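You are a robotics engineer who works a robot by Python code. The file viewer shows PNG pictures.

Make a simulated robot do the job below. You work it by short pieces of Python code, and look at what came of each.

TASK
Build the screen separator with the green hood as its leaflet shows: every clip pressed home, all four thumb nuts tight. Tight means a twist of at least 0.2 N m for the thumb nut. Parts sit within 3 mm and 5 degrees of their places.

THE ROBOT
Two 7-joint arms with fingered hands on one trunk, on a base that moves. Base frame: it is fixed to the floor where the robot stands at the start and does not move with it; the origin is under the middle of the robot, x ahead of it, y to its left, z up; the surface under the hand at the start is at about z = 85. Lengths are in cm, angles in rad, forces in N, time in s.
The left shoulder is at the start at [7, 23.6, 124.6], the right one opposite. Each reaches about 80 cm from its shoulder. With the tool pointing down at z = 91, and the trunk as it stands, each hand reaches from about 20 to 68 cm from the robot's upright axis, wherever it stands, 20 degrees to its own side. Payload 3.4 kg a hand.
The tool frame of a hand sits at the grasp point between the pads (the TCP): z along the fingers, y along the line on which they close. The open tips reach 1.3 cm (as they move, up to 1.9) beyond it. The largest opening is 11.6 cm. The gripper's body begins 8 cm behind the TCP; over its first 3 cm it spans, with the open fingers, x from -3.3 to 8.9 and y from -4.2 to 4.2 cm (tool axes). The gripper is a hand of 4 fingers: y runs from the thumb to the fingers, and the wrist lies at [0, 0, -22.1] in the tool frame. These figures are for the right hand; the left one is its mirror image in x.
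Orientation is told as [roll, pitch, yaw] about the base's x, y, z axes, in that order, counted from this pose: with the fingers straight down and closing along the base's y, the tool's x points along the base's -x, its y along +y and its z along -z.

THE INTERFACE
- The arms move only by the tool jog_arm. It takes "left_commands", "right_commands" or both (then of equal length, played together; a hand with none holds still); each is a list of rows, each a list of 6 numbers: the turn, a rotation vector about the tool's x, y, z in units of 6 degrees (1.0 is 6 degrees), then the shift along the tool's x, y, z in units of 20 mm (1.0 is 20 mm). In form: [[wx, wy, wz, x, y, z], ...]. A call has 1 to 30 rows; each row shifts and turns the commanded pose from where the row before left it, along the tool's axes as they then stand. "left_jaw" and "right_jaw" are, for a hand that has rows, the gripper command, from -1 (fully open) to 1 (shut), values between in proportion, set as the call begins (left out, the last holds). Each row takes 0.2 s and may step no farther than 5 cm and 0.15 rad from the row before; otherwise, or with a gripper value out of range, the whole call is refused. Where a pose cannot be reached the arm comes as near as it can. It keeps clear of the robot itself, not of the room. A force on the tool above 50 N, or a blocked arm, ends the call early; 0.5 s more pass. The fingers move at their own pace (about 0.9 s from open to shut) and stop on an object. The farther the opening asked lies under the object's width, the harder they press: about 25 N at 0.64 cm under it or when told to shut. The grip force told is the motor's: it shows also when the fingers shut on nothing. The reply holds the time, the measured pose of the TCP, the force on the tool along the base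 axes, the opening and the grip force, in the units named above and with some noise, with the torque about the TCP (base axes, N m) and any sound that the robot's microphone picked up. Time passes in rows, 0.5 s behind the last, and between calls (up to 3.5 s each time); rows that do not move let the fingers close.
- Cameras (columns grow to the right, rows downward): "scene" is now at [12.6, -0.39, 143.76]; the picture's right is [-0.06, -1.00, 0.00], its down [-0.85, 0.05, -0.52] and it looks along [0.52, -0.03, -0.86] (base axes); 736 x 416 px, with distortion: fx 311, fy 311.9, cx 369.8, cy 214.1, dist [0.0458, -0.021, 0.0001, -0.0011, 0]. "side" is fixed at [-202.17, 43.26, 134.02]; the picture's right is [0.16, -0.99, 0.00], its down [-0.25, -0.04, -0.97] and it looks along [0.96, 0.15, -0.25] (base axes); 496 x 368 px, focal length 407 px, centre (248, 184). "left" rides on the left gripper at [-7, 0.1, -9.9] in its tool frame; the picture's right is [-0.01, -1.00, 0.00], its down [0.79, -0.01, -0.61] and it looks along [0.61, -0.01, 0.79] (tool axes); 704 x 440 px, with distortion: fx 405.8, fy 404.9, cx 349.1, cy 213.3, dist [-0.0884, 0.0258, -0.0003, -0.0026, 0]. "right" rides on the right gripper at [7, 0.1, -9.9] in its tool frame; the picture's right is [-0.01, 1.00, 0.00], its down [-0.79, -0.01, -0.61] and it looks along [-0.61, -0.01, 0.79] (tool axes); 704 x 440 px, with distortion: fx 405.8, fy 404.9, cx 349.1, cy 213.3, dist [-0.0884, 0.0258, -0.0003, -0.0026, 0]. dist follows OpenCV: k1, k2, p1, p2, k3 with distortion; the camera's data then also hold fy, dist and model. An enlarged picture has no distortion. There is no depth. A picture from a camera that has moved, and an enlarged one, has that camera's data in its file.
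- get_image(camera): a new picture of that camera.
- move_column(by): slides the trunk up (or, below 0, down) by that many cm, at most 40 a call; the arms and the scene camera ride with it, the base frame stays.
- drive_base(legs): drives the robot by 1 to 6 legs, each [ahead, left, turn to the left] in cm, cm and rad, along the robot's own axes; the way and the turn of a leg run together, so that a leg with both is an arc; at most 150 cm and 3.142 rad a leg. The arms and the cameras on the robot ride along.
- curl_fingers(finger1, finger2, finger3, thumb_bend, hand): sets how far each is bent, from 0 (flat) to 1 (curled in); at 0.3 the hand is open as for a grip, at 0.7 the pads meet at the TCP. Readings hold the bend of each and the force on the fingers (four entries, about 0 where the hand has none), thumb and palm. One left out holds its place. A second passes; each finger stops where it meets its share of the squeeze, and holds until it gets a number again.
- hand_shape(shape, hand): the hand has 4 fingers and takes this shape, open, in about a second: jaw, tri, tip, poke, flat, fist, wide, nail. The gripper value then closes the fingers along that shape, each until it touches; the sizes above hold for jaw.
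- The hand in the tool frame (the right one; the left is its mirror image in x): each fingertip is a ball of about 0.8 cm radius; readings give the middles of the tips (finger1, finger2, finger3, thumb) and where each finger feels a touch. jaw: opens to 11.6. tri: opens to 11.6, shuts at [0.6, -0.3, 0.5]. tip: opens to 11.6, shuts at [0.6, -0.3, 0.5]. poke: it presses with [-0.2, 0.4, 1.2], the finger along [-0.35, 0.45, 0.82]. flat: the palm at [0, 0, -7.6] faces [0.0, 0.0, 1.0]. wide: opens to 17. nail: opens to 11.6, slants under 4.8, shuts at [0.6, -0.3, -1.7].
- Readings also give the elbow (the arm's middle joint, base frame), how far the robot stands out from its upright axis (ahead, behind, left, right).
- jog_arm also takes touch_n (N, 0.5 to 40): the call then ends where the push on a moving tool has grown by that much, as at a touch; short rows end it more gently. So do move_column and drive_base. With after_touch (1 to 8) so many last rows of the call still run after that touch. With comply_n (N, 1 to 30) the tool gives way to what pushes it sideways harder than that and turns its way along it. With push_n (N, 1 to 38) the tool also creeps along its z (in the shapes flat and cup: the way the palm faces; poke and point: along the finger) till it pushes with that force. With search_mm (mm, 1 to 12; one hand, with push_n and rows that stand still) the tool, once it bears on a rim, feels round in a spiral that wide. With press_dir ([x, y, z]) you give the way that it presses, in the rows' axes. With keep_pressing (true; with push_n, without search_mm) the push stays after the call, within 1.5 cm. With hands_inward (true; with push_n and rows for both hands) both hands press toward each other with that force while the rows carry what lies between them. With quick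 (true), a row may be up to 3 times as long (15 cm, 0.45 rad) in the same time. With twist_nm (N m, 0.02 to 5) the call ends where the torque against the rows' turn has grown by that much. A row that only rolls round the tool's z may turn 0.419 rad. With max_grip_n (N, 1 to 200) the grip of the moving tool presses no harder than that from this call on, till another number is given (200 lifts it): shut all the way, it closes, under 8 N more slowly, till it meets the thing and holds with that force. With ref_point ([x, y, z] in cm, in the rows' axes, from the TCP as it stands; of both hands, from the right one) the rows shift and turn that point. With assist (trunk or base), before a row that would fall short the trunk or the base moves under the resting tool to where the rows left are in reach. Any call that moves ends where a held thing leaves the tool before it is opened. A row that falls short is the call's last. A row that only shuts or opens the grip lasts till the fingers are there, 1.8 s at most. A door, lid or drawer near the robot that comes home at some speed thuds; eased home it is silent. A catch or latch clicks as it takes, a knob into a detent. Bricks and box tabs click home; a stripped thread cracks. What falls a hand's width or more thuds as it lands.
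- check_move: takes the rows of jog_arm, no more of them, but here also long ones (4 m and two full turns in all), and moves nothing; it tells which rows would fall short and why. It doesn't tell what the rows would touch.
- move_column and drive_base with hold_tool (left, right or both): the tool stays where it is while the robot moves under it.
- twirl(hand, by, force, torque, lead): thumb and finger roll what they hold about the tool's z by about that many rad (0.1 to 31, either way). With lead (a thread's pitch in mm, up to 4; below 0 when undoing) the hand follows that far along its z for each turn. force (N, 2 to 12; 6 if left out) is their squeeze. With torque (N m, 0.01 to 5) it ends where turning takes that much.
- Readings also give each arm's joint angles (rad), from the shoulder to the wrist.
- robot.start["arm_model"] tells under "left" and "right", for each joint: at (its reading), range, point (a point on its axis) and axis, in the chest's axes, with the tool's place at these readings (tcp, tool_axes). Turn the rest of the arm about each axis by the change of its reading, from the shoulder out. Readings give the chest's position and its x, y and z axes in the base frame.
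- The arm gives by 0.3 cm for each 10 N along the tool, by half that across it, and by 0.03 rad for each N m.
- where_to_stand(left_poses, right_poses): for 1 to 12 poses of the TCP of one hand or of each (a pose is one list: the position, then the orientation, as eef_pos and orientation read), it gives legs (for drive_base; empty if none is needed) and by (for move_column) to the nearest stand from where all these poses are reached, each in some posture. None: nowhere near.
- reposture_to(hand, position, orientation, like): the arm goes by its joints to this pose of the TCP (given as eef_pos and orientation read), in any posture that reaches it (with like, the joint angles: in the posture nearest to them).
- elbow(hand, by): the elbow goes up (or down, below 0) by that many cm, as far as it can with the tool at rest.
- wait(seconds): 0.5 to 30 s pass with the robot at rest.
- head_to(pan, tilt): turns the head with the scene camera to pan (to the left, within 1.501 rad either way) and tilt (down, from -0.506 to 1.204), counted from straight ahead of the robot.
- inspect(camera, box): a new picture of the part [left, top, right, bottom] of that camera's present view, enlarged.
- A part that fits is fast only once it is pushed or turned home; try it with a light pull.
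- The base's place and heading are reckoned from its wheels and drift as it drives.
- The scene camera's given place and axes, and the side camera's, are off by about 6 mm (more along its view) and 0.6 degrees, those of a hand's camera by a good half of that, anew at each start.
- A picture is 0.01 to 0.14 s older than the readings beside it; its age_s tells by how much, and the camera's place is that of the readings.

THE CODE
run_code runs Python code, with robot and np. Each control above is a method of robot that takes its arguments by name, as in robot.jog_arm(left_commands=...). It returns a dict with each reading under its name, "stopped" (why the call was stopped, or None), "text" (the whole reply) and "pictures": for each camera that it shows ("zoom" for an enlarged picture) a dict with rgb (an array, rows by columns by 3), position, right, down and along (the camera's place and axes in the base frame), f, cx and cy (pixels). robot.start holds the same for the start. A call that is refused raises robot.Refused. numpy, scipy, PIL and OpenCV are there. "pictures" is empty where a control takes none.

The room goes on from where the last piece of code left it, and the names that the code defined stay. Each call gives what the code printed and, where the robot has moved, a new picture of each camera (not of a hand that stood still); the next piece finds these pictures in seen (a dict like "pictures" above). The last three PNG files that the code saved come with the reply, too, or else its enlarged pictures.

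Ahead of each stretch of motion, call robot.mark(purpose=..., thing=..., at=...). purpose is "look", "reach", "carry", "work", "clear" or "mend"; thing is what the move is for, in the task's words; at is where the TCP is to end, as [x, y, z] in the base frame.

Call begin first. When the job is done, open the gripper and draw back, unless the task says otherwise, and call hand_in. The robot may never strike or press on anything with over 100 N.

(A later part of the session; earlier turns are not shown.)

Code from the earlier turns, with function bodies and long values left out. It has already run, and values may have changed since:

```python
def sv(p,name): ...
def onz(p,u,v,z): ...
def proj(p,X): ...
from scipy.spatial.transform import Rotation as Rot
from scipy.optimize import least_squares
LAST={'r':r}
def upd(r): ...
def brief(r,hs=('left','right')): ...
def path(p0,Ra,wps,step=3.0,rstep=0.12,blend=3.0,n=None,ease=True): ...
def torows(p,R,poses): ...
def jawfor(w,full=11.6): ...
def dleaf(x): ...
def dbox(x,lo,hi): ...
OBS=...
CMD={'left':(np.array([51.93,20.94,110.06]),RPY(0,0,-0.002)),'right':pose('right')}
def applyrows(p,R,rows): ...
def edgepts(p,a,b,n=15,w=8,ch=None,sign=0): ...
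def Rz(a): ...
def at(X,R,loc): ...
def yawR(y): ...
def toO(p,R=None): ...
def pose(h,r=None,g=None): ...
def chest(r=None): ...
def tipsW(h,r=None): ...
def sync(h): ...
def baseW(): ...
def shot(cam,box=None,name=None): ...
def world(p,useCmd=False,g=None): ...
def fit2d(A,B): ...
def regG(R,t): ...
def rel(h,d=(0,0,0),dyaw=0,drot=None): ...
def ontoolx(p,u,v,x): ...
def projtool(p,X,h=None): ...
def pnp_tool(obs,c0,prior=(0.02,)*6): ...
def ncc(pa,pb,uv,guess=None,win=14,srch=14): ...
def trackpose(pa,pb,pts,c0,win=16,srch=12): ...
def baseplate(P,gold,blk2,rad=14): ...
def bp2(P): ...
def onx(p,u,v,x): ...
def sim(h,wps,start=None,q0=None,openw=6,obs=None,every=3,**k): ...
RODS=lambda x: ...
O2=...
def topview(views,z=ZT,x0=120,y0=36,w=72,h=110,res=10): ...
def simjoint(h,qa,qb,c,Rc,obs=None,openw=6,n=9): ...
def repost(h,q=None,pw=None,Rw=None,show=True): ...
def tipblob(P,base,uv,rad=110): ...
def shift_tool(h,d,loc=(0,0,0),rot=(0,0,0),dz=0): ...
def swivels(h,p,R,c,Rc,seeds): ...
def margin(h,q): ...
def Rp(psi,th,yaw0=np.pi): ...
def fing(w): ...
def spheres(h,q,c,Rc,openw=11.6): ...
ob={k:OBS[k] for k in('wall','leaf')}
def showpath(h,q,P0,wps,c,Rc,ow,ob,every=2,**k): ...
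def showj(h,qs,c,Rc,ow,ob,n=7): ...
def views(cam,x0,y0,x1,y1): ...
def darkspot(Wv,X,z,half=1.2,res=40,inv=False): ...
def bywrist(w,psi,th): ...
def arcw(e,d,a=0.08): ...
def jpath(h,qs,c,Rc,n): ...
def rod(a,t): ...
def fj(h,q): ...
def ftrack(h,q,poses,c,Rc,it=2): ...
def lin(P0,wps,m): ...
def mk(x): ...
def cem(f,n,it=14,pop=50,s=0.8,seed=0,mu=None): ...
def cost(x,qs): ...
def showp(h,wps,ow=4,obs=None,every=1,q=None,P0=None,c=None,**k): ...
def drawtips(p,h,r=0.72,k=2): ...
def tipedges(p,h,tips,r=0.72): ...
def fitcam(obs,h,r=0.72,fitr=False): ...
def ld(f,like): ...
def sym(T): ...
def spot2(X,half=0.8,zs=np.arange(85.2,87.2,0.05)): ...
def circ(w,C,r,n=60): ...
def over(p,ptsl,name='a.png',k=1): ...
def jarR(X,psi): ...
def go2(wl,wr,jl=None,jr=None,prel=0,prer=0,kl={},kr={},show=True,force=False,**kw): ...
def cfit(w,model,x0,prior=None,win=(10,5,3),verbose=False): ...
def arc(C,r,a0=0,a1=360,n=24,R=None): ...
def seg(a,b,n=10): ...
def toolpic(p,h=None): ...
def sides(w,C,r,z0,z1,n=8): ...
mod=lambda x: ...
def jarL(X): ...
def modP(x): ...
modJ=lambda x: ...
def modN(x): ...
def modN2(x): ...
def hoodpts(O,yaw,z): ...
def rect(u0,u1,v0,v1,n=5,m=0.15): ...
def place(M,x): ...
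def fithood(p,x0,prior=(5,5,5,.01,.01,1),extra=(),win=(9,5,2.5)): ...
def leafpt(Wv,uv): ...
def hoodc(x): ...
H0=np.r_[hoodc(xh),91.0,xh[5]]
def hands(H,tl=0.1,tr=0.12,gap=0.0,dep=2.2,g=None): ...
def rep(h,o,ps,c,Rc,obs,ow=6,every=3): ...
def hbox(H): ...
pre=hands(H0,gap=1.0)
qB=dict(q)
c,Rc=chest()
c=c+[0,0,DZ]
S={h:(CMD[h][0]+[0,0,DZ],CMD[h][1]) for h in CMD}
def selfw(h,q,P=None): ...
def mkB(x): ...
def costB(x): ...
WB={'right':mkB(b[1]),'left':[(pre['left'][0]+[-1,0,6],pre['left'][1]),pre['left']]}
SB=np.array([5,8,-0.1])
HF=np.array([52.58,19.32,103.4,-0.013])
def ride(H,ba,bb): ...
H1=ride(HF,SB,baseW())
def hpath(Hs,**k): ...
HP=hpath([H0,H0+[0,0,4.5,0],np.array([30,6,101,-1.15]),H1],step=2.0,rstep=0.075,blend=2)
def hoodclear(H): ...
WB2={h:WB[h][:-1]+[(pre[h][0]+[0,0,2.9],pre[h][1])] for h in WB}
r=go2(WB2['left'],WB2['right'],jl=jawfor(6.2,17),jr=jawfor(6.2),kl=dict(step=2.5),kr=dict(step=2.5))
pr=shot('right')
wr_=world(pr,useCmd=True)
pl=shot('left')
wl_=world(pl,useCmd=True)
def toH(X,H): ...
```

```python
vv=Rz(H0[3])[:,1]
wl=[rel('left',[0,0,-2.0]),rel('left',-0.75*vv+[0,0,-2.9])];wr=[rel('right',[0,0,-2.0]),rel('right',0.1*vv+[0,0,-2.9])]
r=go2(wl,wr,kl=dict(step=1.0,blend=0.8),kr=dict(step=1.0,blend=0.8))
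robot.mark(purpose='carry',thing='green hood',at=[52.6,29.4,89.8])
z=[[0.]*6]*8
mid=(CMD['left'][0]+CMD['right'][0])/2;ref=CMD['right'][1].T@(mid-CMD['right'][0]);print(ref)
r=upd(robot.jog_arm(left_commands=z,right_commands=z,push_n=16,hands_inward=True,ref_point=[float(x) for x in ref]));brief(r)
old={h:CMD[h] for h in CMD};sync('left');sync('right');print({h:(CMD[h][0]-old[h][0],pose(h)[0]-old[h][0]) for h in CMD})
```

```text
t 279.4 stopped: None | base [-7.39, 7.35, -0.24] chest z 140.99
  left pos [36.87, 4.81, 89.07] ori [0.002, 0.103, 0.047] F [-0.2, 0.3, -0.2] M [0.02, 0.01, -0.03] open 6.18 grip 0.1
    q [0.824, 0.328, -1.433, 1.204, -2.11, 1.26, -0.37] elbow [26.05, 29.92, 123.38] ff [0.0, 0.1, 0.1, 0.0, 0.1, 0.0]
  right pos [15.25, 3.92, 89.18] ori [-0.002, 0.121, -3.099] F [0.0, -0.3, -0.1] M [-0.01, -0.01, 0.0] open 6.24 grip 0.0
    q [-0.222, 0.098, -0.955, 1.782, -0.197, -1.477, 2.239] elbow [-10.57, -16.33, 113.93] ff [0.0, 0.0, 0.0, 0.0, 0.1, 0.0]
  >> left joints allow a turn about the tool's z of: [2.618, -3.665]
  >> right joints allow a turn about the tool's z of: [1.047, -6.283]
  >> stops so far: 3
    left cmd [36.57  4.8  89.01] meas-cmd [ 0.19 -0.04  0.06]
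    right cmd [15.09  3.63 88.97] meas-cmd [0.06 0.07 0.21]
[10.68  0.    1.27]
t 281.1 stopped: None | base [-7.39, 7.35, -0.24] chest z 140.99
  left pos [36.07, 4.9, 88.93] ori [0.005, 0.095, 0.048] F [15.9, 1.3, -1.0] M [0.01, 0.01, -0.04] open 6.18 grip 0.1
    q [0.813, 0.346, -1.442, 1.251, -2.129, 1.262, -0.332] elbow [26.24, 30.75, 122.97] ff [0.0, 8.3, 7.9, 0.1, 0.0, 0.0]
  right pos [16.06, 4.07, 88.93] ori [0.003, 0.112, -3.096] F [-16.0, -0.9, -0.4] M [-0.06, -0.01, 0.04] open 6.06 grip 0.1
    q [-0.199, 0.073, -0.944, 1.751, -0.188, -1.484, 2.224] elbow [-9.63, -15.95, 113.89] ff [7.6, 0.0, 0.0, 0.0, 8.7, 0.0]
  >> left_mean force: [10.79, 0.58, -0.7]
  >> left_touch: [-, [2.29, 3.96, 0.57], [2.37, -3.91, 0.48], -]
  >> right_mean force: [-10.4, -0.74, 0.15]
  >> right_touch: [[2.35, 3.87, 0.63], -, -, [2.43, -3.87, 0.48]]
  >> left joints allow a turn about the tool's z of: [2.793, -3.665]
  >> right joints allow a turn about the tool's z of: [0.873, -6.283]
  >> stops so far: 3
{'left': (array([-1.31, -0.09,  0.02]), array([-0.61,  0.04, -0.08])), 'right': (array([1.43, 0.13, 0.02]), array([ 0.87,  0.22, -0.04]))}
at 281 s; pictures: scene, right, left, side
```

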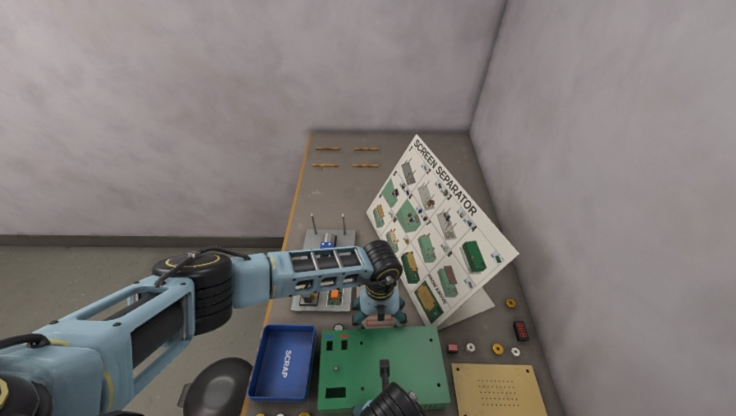

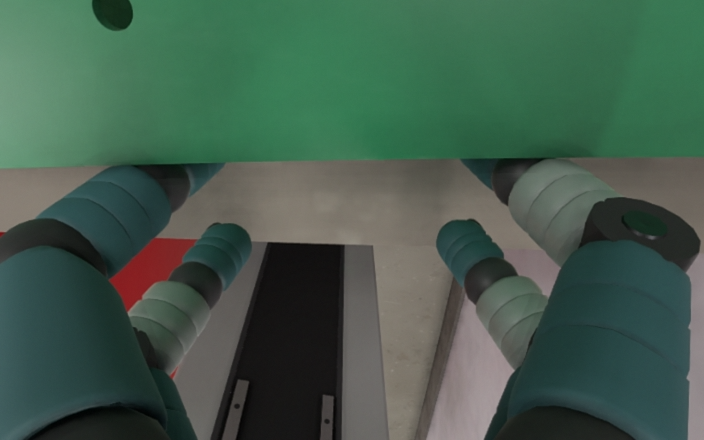

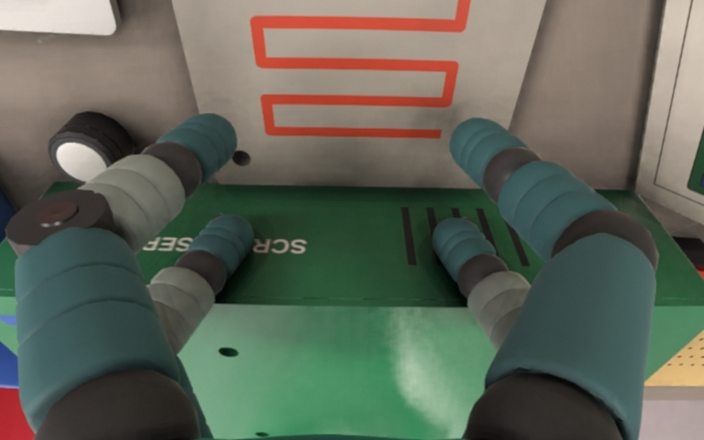

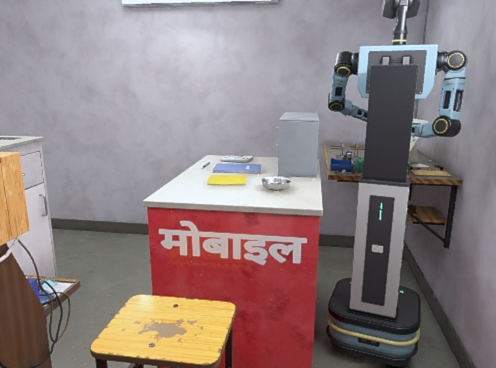

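```python
def carry(deltas,C=None,push=16,hold=0,show=True,inward=True,**kw):
    """deltas: list of (shift of the point C in world, world rotation matrix about C), from the present commanded poses"""
    C=(CMD['left'][0]+CMD['right'][0])/2 if C is None else np.array(C,float)
    rows={};trows={}
    for h in CMD:
        p,R=CMD[h];rows[h]=torows(C,R,[(C+d,Q@R) for d,Q in deltas])+[[0.]*6]*hold;trows[h]=torows(p,R,[(C+d+Q@(p-C),Q@R) for d,Q in deltas])+[[0.]*6]*hold
    t=robot.check_move(left_commands=trows['left'],right_commands=trows['right'])['text']
    if 'every row' not in t or 'short' in t: print(t);raise RuntimeError('reach')
    exp={h:applyrows(*CMD[h],trows[h]) for h in CMD}
    if inward:
        ref=CMD['right'][1].T@(C-CMD['right'][0])
        r=upd(robot.jog_arm(left_commands=rows['left'],right_commands=rows['right'],push_n=push,hands_inward=True,ref_point=[float(x) for x in ref],**kw))
    else: r=upd(robot.jog_arm(left_commands=trows['left'],right_commands=trows['right'],**kw))
    sync('left');sync('right')
    if show:
        brief(r);print({h:(CMD[h][0]-exp[h][0],pose(h)[0]-CMD[h][0]) for h in CMD})
    return r
def dpath(wps,**k):
    ps=path(np.zeros(3),np.eye(3),[(np.array(w[:3],float),Rz(w[3])) for w in wps],**k);return ps
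r=carry(dpath([(-0.7,0,2.0,0)],step=0.5),hold=4)
p=shot('left');sv(p,'a.png')
```

```text
t 283.8 stopped: None | base [-7.39, 7.34, -0.24] chest z 140.99
  left pos [35.23, 5.01, 90.89] ori [0.002, 0.093, 0.052] F [15.2, 0.6, -2.1] M [-0.05, -0.09, 0.05] open 6.15 grip 0.0
    q [0.829, 0.389, -1.438, 1.36, -2.129, 1.311, -0.279] elbow [26.02, 31.43, 123.46] ff [0.0, 7.6, 7.9, 0.1, 0.0, 0.0]
  right pos [15.47, 3.99, 90.71] ori [0.001, 0.11, -3.094] F [-15.4, -0.9, -1.8] M [0.06, 0.02, 0.08] open 6.24 grip 0.0
    q [-0.223, 0.087, -0.951, 1.833, -0.199, -1.541, 2.217] elbow [-10.5, -16.42, 113.93] ff [7.1, 0.0, 0.0, 0.0, 8.4, 0.0]
  >> left_mean force: [15.33, -0.07, -1.77]
  >> left_touch: [-, [2.42, 3.87, 0.48], [2.45, -4.05, 0.55], -]
  >> right_mean force: [-15.59, -0.07, -2.04]
  >> right_touch: [[2.44, 3.9, 0.54], -, -, [2.36, -3.9, 0.53]]
  >> left joints allow a turn about the tool's z of: [2.793, -3.665]
  >> right joints allow a turn about the tool's z of: [0.873, -6.283]
  >> stops so far: 3
{'left': (array([ 0.03,  0.  , -0.  ]), array([ 0.53,  0.23, -0.14])), 'right': (array([ 0.03,  0.02, -0.03]), array([-0.48, -0.  , -0.25]))}
at 284 s; pictures: scene, right, left, side, a.png
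```

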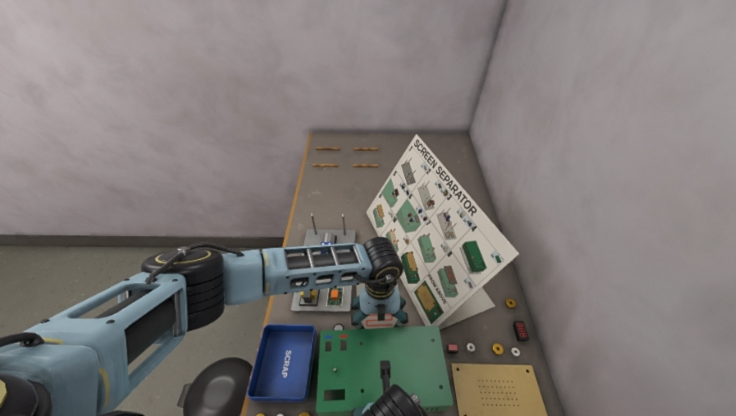

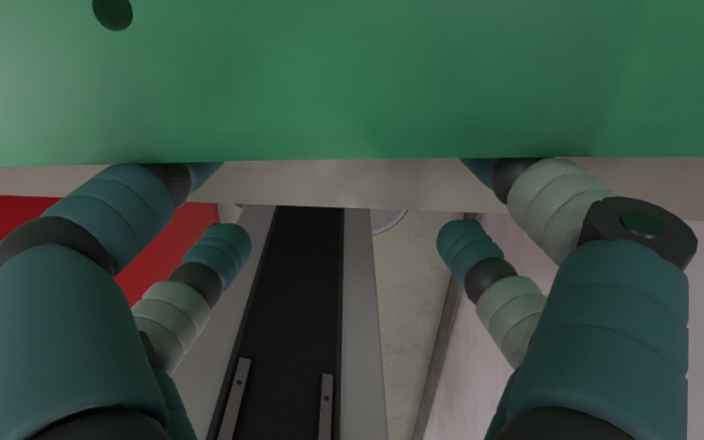

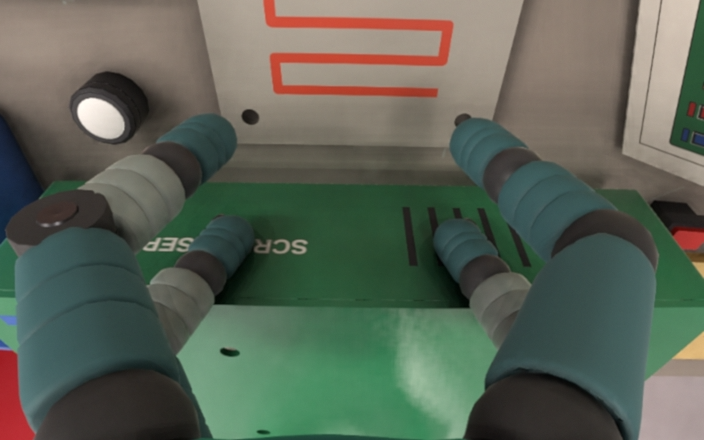

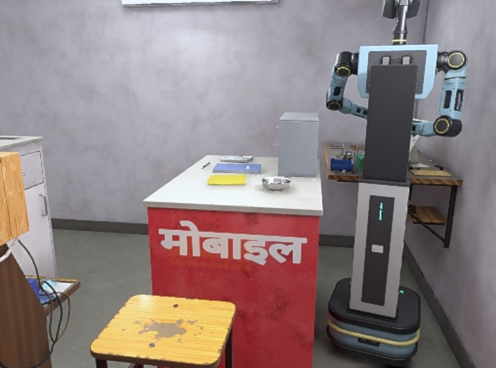

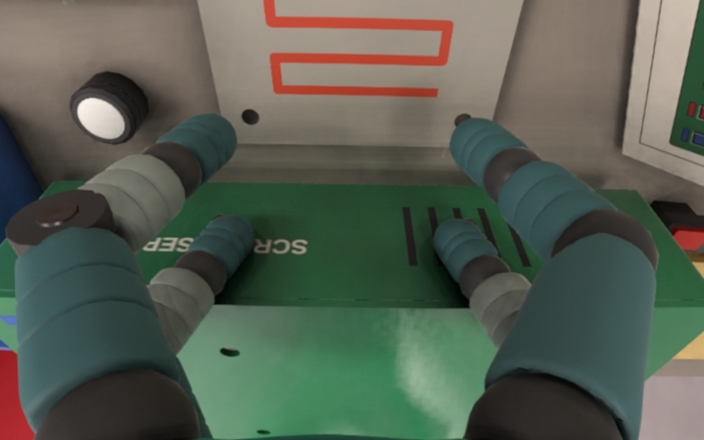

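```python
Cm=(CMD['left'][0]+CMD['right'][0])/2;Hn=np.array([Cm[0],Cm[1],92.8,H0[3]]);print(Hn)
wps=[(0,0,3.5,0),tuple(np.array([29.5,6,102,-1.15])-Hn),tuple(H1-Hn)]
dp=dpath(wps,step=2.0,rstep=0.07,blend=2);print(len(dp))
c,Rc=chest()
for h in CMD:
    p,R=CMD[h];ps=[(Cm+d+Q@(p-Cm),Q@R) for d,Q in dp];o=ftrack(h,LAST['r'][h+'_joint angles'],ps,c,Rc,it=3)
    print(h,'el y',round(min(x[1][1] for x in o),1),'j2',round(min(x[0][1] for x in o),2),'self',np.round(np.min([selfw(h,x[0]) for x in o],0),1),o[-1][0])
r=carry(dp,push=20,hold=2)
```

```text
[25.23  4.24 92.8  -1.52]
23
left el y 31.7 j2 0.4 self [15.3  7.6 32.4] [ 0.76  0.96 -1.08  1.73 -1.96  1.37  0.77]
right el y -18.4 j2 -0.14 self [3.4 0.2 9. ] [ 0.7  -0.14 -0.84  1.14  0.52 -1.63  0.75]
t 289.3 stopped: stopped in row 25 (right hand): the arm was blocked (upper arm on the robot's body); the commanded pose is now the measured one | base [-7.39, 7.34, -0.24] chest z 140.97
  left pos [41.08, 16.29, 101.52] ori [0.007, 0.107, 1.412] F [-0.4, -0.4, 0.2] M [0.01, 0.0, 0.0] open 6.21 grip 0.0
    q [0.773, 0.852, -1.114, 1.763, -2.023, 1.41, 0.89] elbow [24.4, 43.54, 127.69] ff [0.1, 0.0, 0.0, 0.0, 0.0, 0.1]
  right pos [41.44, 7.3, 101.38] ori [-0.005, 0.12, -1.734] F [0.0, -0.1, -0.7] M [-0.01, 0.0, 0.02] open 6.15 grip 0.2
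    q [0.768, -0.316, -0.82, 0.894, 0.456, -1.559, 0.75] elbow [14.82, -11.47, 124.1] ff [0.1, 0.1, 0.0, 0.1, 0.1, 0.0]
  >> left_mean force: [-0.04, 0.06, -0.15]
  >> right_mean force: [1.19, 0.29, -1.05]
  >> left joints allow a turn about the tool's z of: [3.84, -2.618]
  >> right joints allow a turn about the tool's z of: [0.0, -3.84]
  >> the right upper arm leant on something, up to 32 N
  >> hardest press of base, trunk or arm so far: 32 N
  >> stops so far: 4
  >> stopped in row 25 (right hand): the arm was blocked (upper arm on the robot's body); the commanded pose is now the measured one
{'left': (array([-1.69, -4.97, -0.06]), array([ 0.03,  0.06, -0.04])), 'right': (array([ 1.55,  4.68, -0.08]), array([ 0.01, -0.02, -0.1 ]))}
at 289 s; hardest press of base, trunk or arm so far: 32 N; pictures: scene, right, left, side
```

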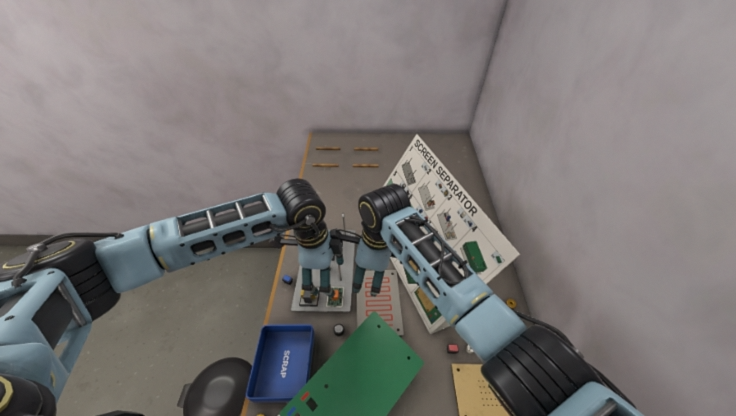

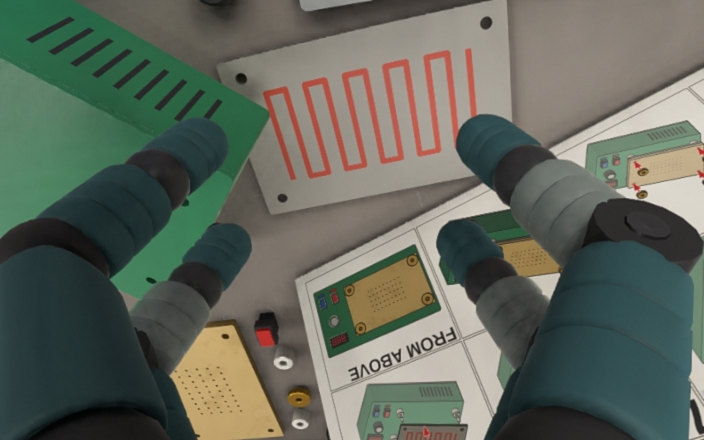

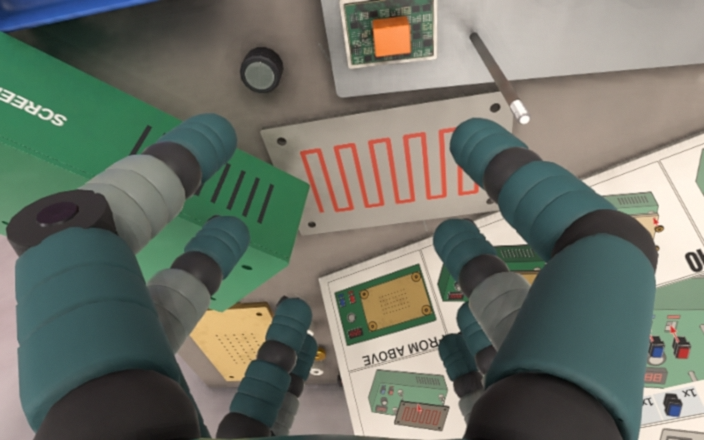

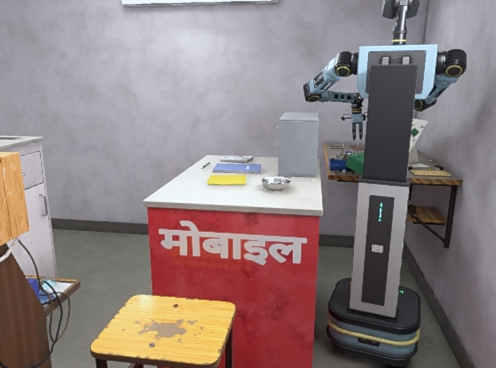

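```python
print(r['text'][-900:])
p=shot('scene',[230,290,470,416],'a.png');p=shot('side',[315,125,375,190],'b.png');p=shot('left',[0,0,352,330],'c.png')
```

```text
nger forces: [0.1, 0.1, 0.0, 0.1, 0.1, 0.0]
right_fingertips: [[1.88, 3.84, 0.35], [-1.92, 3.78, 0.46], [-1.87, -3.88, 0.5], [1.86, -3.84, 0.39]]
right_joint angles: [0.768, -0.316, -0.82, 0.894, 0.456, -1.559, 0.75]
right_elbow: [14.82, -11.47, 124.1]
left joints allow a turn about the tool's z of: [3.84, -2.618]
right joints allow a turn about the tool's z of: [0.0, -3.84]
the right upper arm leant on something, up to 32 N
trunk travel left (down, up): [-91.6, 2.4]
robot x, y, heading: [-7.39, 7.34, -0.24]
stands out: [54.2, 26.3, 50.1, 30.0]
chest position: [-6.69, 7.76, 140.97]
chest axes: [[0.9702, -0.2423, -0.0028], [0.2423, 0.9702, -0.0014], [0.003, 0.0007, 1.0]]
head pan, tilt: [0.25, 0.85]
hardest press of base, trunk or arm so far: 32 N
stops so far: 4
stopped in row 25 (right hand): the arm was blocked (upper arm on the robot's body); the commanded pose is now the measured one
at 289 s; hardest press of base, trunk or arm so far: 32 N; pictures: a.png, b.png, c.png
```

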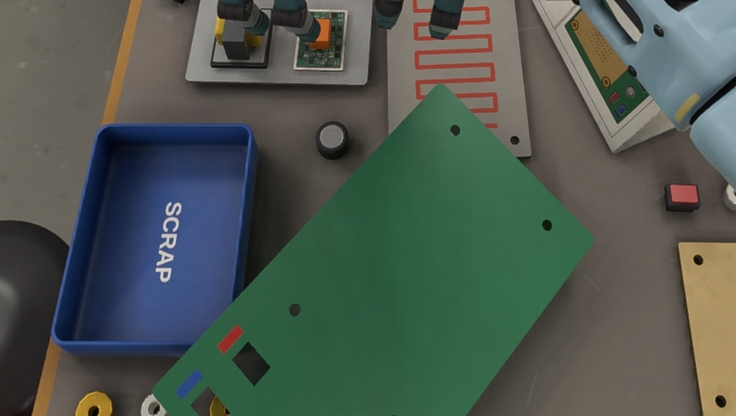

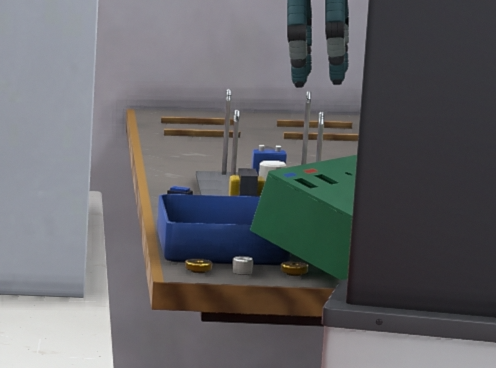

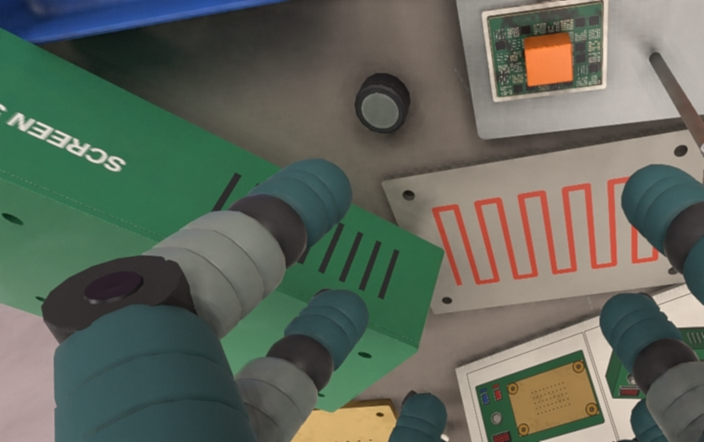

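```python
pz=shot('scene',[262,300,442,416]);sv(pz,'b.png')
wz=world(pz);print(pz['rgb'].shape)
p=shot('scene');w=world(p)
```

```text
(416, 736, 3)
at 289 s; hardest press of base, trunk or arm so far: 32 N; pictures: b.png
```

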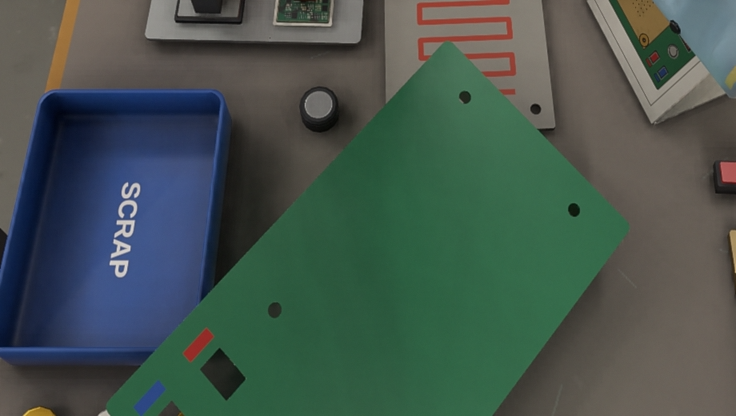

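```python
SOFF=np.array([0,0.4,0])
def sworld(p):
    w=world(p);w['position']=w['position']+SOFF;return w
wz=sworld(pz)
obs=[((15.4,4.4,0),(465,97)),((15.4,-4.4,0),(574,210)),((0,4.4,0),(275,310)),((-3.12,5.24,0),(220,348)),((-3.12,3.19,0),(246,379)),((-4.47,5.24,0),(200,369)),((-4.47,3.19,0),(226,401))]
def f(x): return np.concatenate([proj(wz,place([np.array([X],float)],x)[0])[0]-uv for X,uv in obs])
s=least_squares(f,[21,11,94,0.3,0.1,-0.75]);print(s.x,np.abs(s.fun).max())
pl=shot('left');wl_=world(pl);pr=shot('right');wr_=world(pr)
Ms=[arc([0,4.4,0],.36,0,340,12),arc([15.4,4.4,0],.36,0,340,12),arc([15.4,-4.4,0],.36,0,340,12),seg([-8,7.5,0],[16.5,7.5,0],30),seg([17.2,-6.8,0],[17.2,6.8,0],20),seg([6,-7.5,0],[16.5,-7.5,0],16)]+rect(-4.47,-3.12,3.19,5.24)
xs,e,n=cfit(wz,lambda x:place(Ms,x),s.x,win=(6,3));print(xs,e,n)
BOX=[seg([-8.8,7.5,-z],[17.2,7.5,-z],40) for z in(0,5.95)]+[seg([17.2,-7.5,-z],[17.2,7.5,-z],30) for z in(0,5.95)]
over(pl,[proj(wl_,L) for L in place(BOX,xs)],'a.png',1.3);over(pr,[proj(wr_,L) for L in place(BOX,xs)],'b.png',1.3)
cor=place([np.array([[u,v,-5.95] for u in(-8.8,17.2) for v in(7.5,-7.5)]+[[4.2,0,-2]])],xs)[0];print(cor)
```

```text
[18.43 11.99 92.56  0.29 -0.02 -0.73] 0.6698651835909004
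[18.4  11.97 92.83  0.28  0.   -0.72] 0.12 122
[[17.65 24.44 89.23]
 [ 8.13 13.63 85.03]
 [37.17  7.27 89.2 ]
 [27.66 -3.54 85.01]
 [21.93  9.62 90.91]]
at 289 s; hardest press of base, trunk or arm so far: 32 N; pictures: a.png, b.png
```

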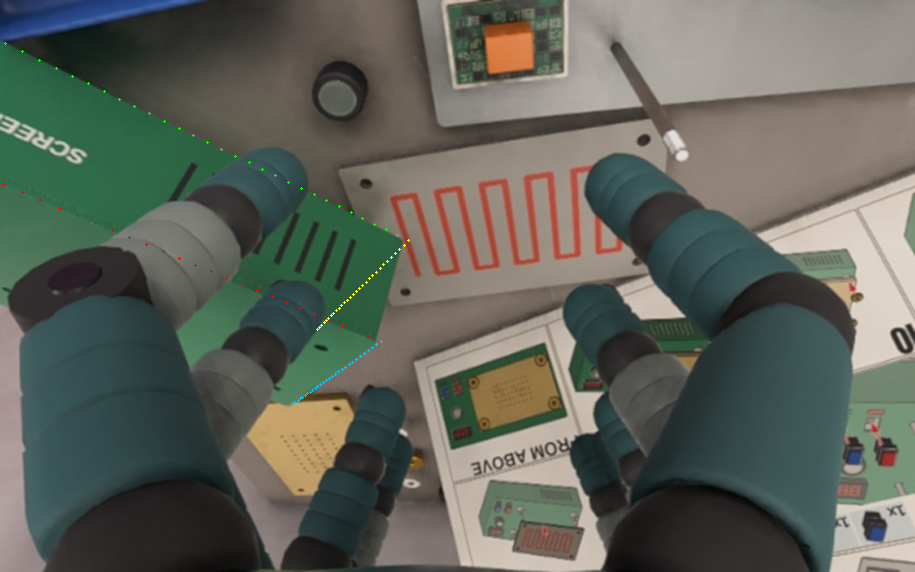

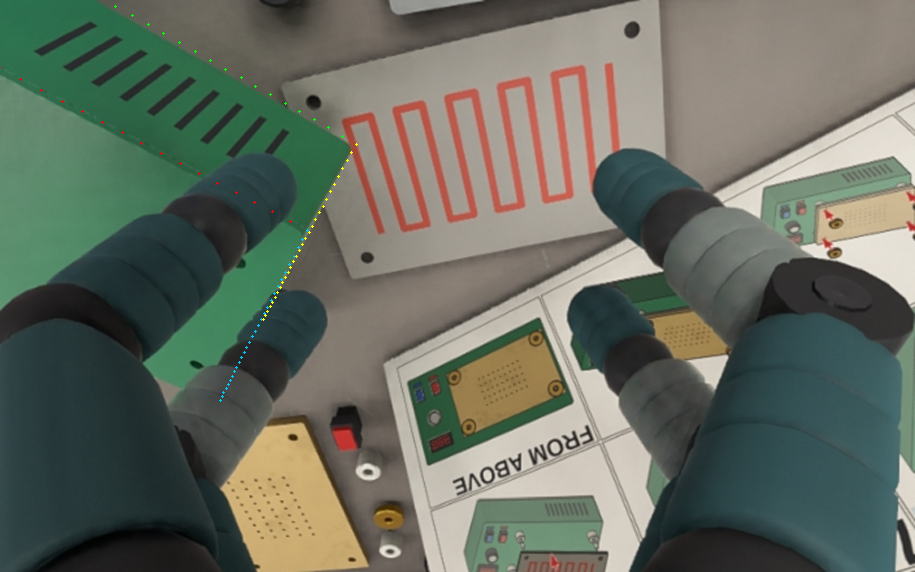

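```python
RH=Rot.from_euler('xyz',xs[3:6]).as_matrix();CH=xs[:3]+RH@[4.2,0,0];print(CH,xs)
def hands2(C,RH,tl,tr,gl=0.,gr=0.,dl=3.3,dr=2.8,du=-0.8):
    """tl,tr: outward tilt of the hands against the vertical; contacts on the walls of the hood (C: middle of its top)"""
    g=np.arctan2(RH[1,0],RH[0,0]);out={}
    for h,s,t,yw,gp,d in(('left',1,tl,np.pi/2,gl,dl),('right',-1,tr,-np.pi/2,gr,dr)):
        R=Rz(g)@Rot.from_euler('x',-s*t).as_matrix()@yawR(yw)
        out[h]=at(C+RH@np.array([du,s*(7.5+0.62+gp),-d]),R,[1.9,0,0.45])
    return out
def hbox2(C,RH): return lambda x:dbox(RH.T@(x-C),[-13,-7.5,-6],[13,7.5,0])
OT={'wall':OBS['wall'],'leaf':dleaf,'hood':hbox2(CH,RH),'tray':lambda x:dbox(x,[20,18.8,85],[35.5,33,89.5]),'table':ob['table'],'rods':O2['rods']}
pre=hands2(CH,RH,0.05,0.45,1.0,1.0);print({h:pre[h][0] for h in pre})
nH=RH[:,2]
pR=CMD['right'];pL_=CMD['left']
WRr=[(np.array([37,-0.5,101]),Rz(-0.2)@Rot.from_euler('x',0.1).as_matrix()@pR[1]),(np.array([24,-3.5,98]),pre['right'][1]),(pre['right'][0]+5.0*nH,pre['right'][1]),(pre['right'][0]+3.2*nH,pre['right'][1])]
WLl=[(np.array([36,21,101.5]),Rz(-0.3)@pL_[1]),(pre['left'][0]+6*nH+[0.8,0.9,0],pre['left'][1]),(pre['left'][0]+3.7*nH,pre['left'][1])]
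showp('right',WRr+[pre['right']],ow=11.6,obs=OT,step=2.5,every=2);showp('left',WLl+[pre['left']],ow=11.6,obs=OT,step=2.5,every=2)
```

```text
[21.56  9.2  92.83] [18.4  11.97 92.83  0.28  0.   -0.72]
{'left': array([28.62, 18.44, 92.57]), 'right': array([14.43,  2.31, 87.17])}
0 [ 40.7   6.1 101.4] [ 0.72 -0.26 -0.81  0.99  0.46 -1.58  0.77] el [ 14. -13. 123.] self 6.5 wall:12.4upp leaf:11.4tip hood:5.3tip tray:14.4tip table:14.1tip rods:8.8tip
2 [ 38.3   1.9 101.1] [ 0.57 -0.08 -0.76  1.31  0.47 -1.65  0.85] el [ 11. -17. 119.] self 5.4 wall:10.1elb leaf:8.2tip hood:5.9tip tray:16.8tip table:13.6tip rods:13.4tip
4 [ 34.9  -0.9 100.5] [ 0.39  0.06 -0.71  1.58  0.47 -1.64  0.94] el [  6. -20. 116.] self 5.4 wall:7.1elb leaf:6.4tip hood:6.4tip tray:18.1tip table:12.9tip rods:17.6tip
6 [30.3 -2.  99.5] [ 0.17  0.18 -0.67  1.84  0.43 -1.56  1.06] el [ -0. -22. 115.] self 7.0 wall:5.1elb leaf:6.2tip hood:6.1tip tray:18.0tip table:11.8tip rods:21.3tip
8 [25.7 -3.  98.3] [-0.07  0.29 -0.64  2.04  0.37 -1.42  1.15] el [ -7. -23. 114.] self 5.9 wall:3.6elb leaf:7.4tip hood:5.7tip tray:17.8tip table:10.5tip rods:25.5tip
10 [21.5 -2.4 96.5] [-0.24  0.35 -0.65  2.12  0.28 -1.29  1.21] el [-12. -24. 115.] self 4.7 wall:3.1elb leaf:10.5tip hood:4.7tip tray:16.4tip table:8.7tip rods:28.1tip
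12 [17.5 -0.6 94.3] [-0.36  0.37 -0.71  2.13  0.17 -1.18  1.24] el [-15. -24. 116.] self 4.9 wall:3.4elb leaf:13.5tip hood:3.3tip tray:15.0tip table:6.5tip rods:29.9tip
14 [14.4  1.1 91.6] [-0.44  0.37 -0.75  2.07  0.08 -1.07  1.27] el [-17. -23. 116.] self 6.0 wall:4.0elb leaf:15.7tip hood:1.3tip tray:14.5tip table:3.8tip rods:31.6tip
16 [14.3  2.1 88. ] [-0.42  0.33 -0.77  1.92  0.06 -0.96  1.27] el [-16. -22. 116.] self 7.7 wall:5.1elb leaf:15.1tip hood:0.8tip tray:13.6tip table:0.2tip rods:31.2tip
17 [14.4  2.3 87.2] [-0.41  0.32 -0.78  1.88  0.06 -0.94  1.27] el [-16. -22. 116.] self 7.9 wall:5.4elb leaf:14.9tip hood:0.8tip tray:13.4tip table:-0.7tip rods:31.0tip
0 [ 40.   17.1 101.6] [ 0.76  0.88 -1.12  1.79 -2.02  1.4   0.85] el [ 24.  44. 128.] self 20.5 wall:46.0blo leaf:20.6tip hood:7.9tip tray:10.6tip table:14.3tip rods:5.1tip
2 [ 36.7  19.8 101.4] [ 0.71  1.01 -1.13  1.93 -2.    1.36  0.69] el [ 22.  47. 129.] self 20.1 wall:48.1tip leaf:23.2tip hood:8.4tip tray:10.5tip table:14.1tip rods:7.2tip
4 [ 33.1  19.9 100.3] [ 0.67  1.05 -1.18  2.04 -2.06  1.34  0.62] el [ 21.  48. 129.] self 18.0 wall:47.4tip leaf:23.6tip hood:6.6tip tray:9.4tip table:13.1tip rods:9.3tip
6 [29.5 18.5 98.4] [ 0.63  1.01 -1.26  2.1  -2.19  1.35  0.63] el [ 21.  47. 128.] self 15.0 wall:45.5j2 leaf:22.5tip hood:3.4tip tray:7.5tip table:11.2tip rods:12.0tip
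8 [28.2 18.  94.9] [ 0.59  0.96 -1.31  2.04 -2.28  1.29  0.61] el [ 20.  47. 126.] self 14.2 wall:44.9j2 leaf:20.8tip hood:0.9tip tray:4.1tip table:7.8tip rods:13.0j2
10 [28.6 18.4 92.6] [ 0.57  0.94 -1.33  1.96 -2.3   1.24  0.58] el [ 20.  46. 126.] self 14.9 wall:45.3j2 leaf:20.1tip hood:0.8tip tray:1.7tip table:5.4tip rods:12.7j2
at 289 s; hardest press of base, trunk or arm so far: 32 N; pictures: none, as the robot has not moved
```

```python
pre=hands2(CH,RH,0.05,0.42,1.0,1.0,2.8,2.5)
robot.mark(purpose='mend',thing='green hood',at=[float(x) for x in pre['left'][0]])
W1r=[(np.array([35,-0.3,100.5]),Rz(-0.25)@Rot.from_euler('x',0.08).as_matrix()@pR[1])];W1l=[(np.array([35,20.5,101]),Rz(-0.3)@pL_[1])]
r=go2(W1l,W1r,jl=jawfor(11.4,17),jr=-1,kl=dict(step=2.2),kr=dict(step=2.2))
WRr=[(np.array([24,-2.5,98]),pre['right'][1]),(pre['right'][0]+5.0*nH,pre['right'][1]),(pre['right'][0]+3.2*nH,pre['right'][1])]
WLl=[(pre['left'][0]+5.5*nH+[0.8,0.9,0],pre['left'][1]),(pre['left'][0]+3.4*nH,pre['left'][1])]
q=showp('right',WRr+[pre['right']],ow=11.6,obs=OT,step=2.5,every=2)
```

```text
t 292.0 stopped: None | base [-7.39, 7.35, -0.24] chest z 140.96
  left pos [35.26, 20.48, 100.96] ori [0.006, 0.108, 1.113] F [0.5, -0.5, 0.0] M [0.02, -0.03, 0.01] open 11.34 grip 0.1
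    q [0.681, 1.068, -1.143, 1.997, -2.002, 1.337, 0.651] elbow [21.39, 48.47, 129.71] ff [0.0, 0.0, 0.0, 0.1, 0.1, 0.1]
  right pos [35.18, -0.16, 100.39] ori [-0.018, 0.196, -1.983] F [0.3, -0.1, 0.4] M [0.0, 0.0, 0.01] open 11.55 grip 0.0
    q [0.424, 0.014, -0.735, 1.534, 0.435, -1.686, 0.958] elbow [7.23, -18.72, 116.83] ff [0.0, 0.0, 0.0, 0.0, 0.0, 0.0]
  >> left joints allow a turn about the tool's z of: [3.665, -2.443]
  >> right joints allow a turn about the tool's z of: [0.873, -4.363]
  >> the right upper arm leant on something, up to 31 N
  >> hardest press of base, trunk or arm so far: 32 N
  >> stops so far: 4
    left cmd [ 35.   20.5 101. ] meas-cmd [ 0.03 -0.09 -0.04]
    right cmd [ 35.   -0.3 100.5] meas-cmd [ 0.11  0.07 -0.11]
0 [ 33.8  -0.5 100.2] [ 0.37  0.04 -0.72  1.6   0.43 -1.67  0.99] el [  6. -19. 116.] self 5.1 wall:7.6elb leaf:6.9tip hood:6.2tip tray:17.5tip table:12.7tip rods:17.8tip
2 [29.4 -1.4 99.2] [ 0.16  0.16 -0.7   1.85  0.38 -1.58  1.1 ] el [ -1. -21. 114.] self 6.6 wall:5.7elb leaf:6.9tip hood:5.9tip tray:17.2tip table:11.6tip rods:21.4tip
4 [25.1 -2.1 98.1] [-0.06  0.27 -0.67  2.03  0.32 -1.45  1.19] el [ -7. -23. 114.] self 5.5 wall:4.2elb leaf:8.3tip hood:5.4tip tray:16.9tip table:10.4tip rods:25.2tip
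6 [21.  -1.5 96.4] [-0.22  0.33 -0.69  2.11  0.24 -1.33  1.24] el [-11. -23. 115.] self 4.4 wall:3.6elb leaf:11.3tip hood:4.4tip tray:15.6tip table:8.6tip rods:27.8tip
8 [17.2 -0.1 94.3] [-0.33  0.36 -0.74  2.12  0.15 -1.23  1.28] el [-14. -23. 115.] self 4.8 wall:3.6elb leaf:14.0tip hood:3.2tip tray:14.7tip table:6.5tip rods:29.9tip
10 [14.3  1.2 91.7] [-0.41  0.37 -0.78  2.07  0.07 -1.12  1.31] el [-16. -23. 116.] self 5.8 wall:3.9elb leaf:15.9tip hood:1.4tip tray:14.5tip table:4.0tip rods:31.6tip
12 [14.2  2.1 88.3] [-0.39  0.33 -0.8   1.93  0.05 -1.02  1.3 ] el [-16. -22. 116.] self 7.6 wall:4.9elb leaf:15.2tip hood:0.8tip tray:13.7tip table:0.5tip rods:31.2tip
13 [14.4  2.2 87.5] [-0.38  0.32 -0.8   1.89  0.05 -1.    1.3 ] el [-15. -22. 116.] self 7.8 wall:5.1elb leaf:15.0tip hood:0.8tip tray:13.4tip table:-0.3tip rods:31.0tip
at 292 s; hardest press of base, trunk or arm so far: 32 N; pictures: scene, right, left, side
```

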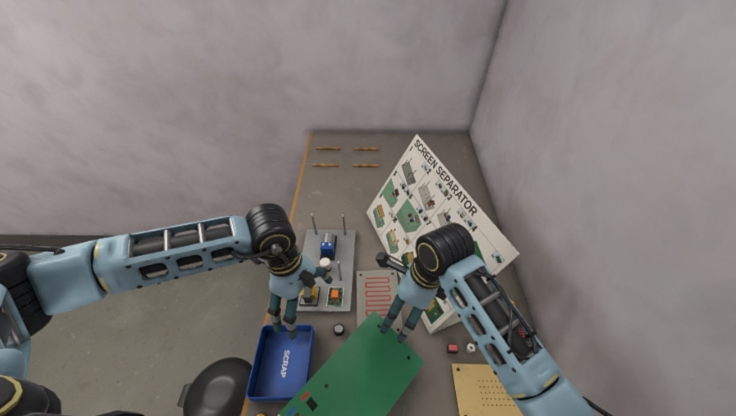

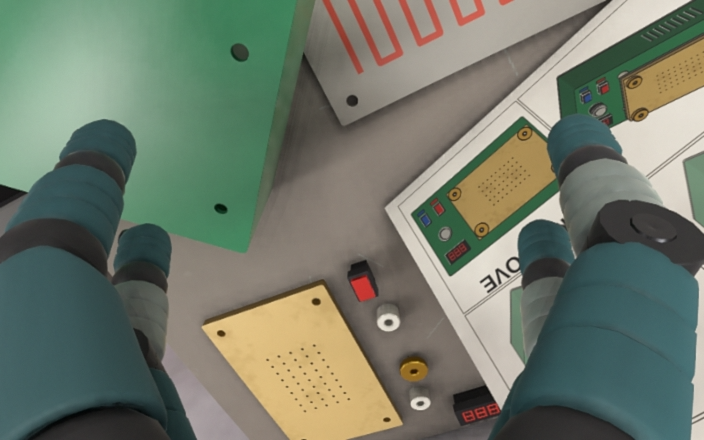

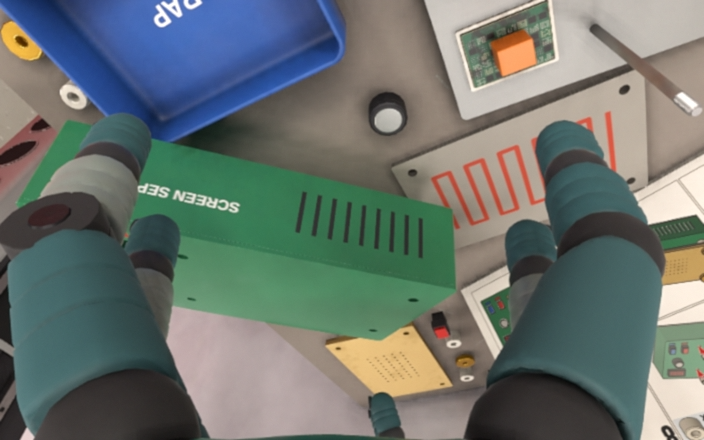

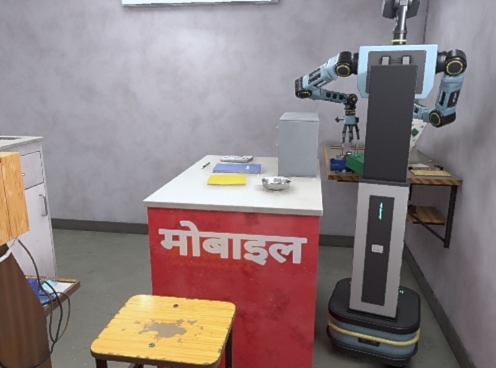

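```python
r=go2(WLl,WRr,kl=dict(step=2.5),kr=dict(step=2.5))
pl=shot('left');wl_=world(pl,useCmd=True);pr=shot('right');wr_=world(pr,useCmd=True)
E=[seg([-8.8,s*7.5,-z],[17.2,s*7.5,-z],60) for s,z in((1,0),(1,5.95),(-1,0))]+[arc([u,v,0],.36,0,340,12) for u in(0,15.4) for v in(4.4,-4.4)]
over(pl,[proj(wl_,L) for L in place(E,xs)],'a.png',1.5);over(pr,[proj(wr_,L) for L in place(E[2:],xs)],'b.png',1.5)
```

```text
t 295.1 stopped: None | base [-7.39, 7.34, -0.24] chest z 140.95
  left pos [28.03, 17.73, 96.19] ori [0.001, 0.05, 0.837] F [0.1, -0.2, -0.3] M [-0.01, 0.01, 0.06] open 11.34 grip 0.0
    q [0.592, 0.972, -1.297, 2.087, -2.269, 1.328, 0.621] elbow [20.62, 46.97, 126.87] ff [0.0, 0.1, 0.1, 0.0, 0.1, 0.0]
  right pos [14.18, 1.9, 90.59] ori [0.005, 0.424, -2.293] F [0.1, -0.2, -0.7] M [-0.02, -0.02, -0.01] open 11.55 grip 0.1
    q [-0.415, 0.365, -0.798, 2.032, 0.04, -1.077, 1.312] elbow [-16.51, -22.56, 115.94] ff [0.1, 0.1, 0.0, 0.0, 0.1, 0.0]
  >> left joints allow a turn about the tool's z of: [3.84, -2.967]
  >> right joints allow a turn about the tool's z of: [1.396, -6.109]
  >> hardest press of base, trunk or arm so far: 32 N
  >> stops so far: 4
    left cmd [27.9  17.62 96.31] meas-cmd [-0.08 -0.01 -0.12]
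    right cmd [13.78  1.57 90.59] meas-cmd [0.32 0.1  0.  ]
at 295 s; hardest press of base, trunk or arm so far: 32 N; pictures: scene, right, left, side, a.png, b.png
```

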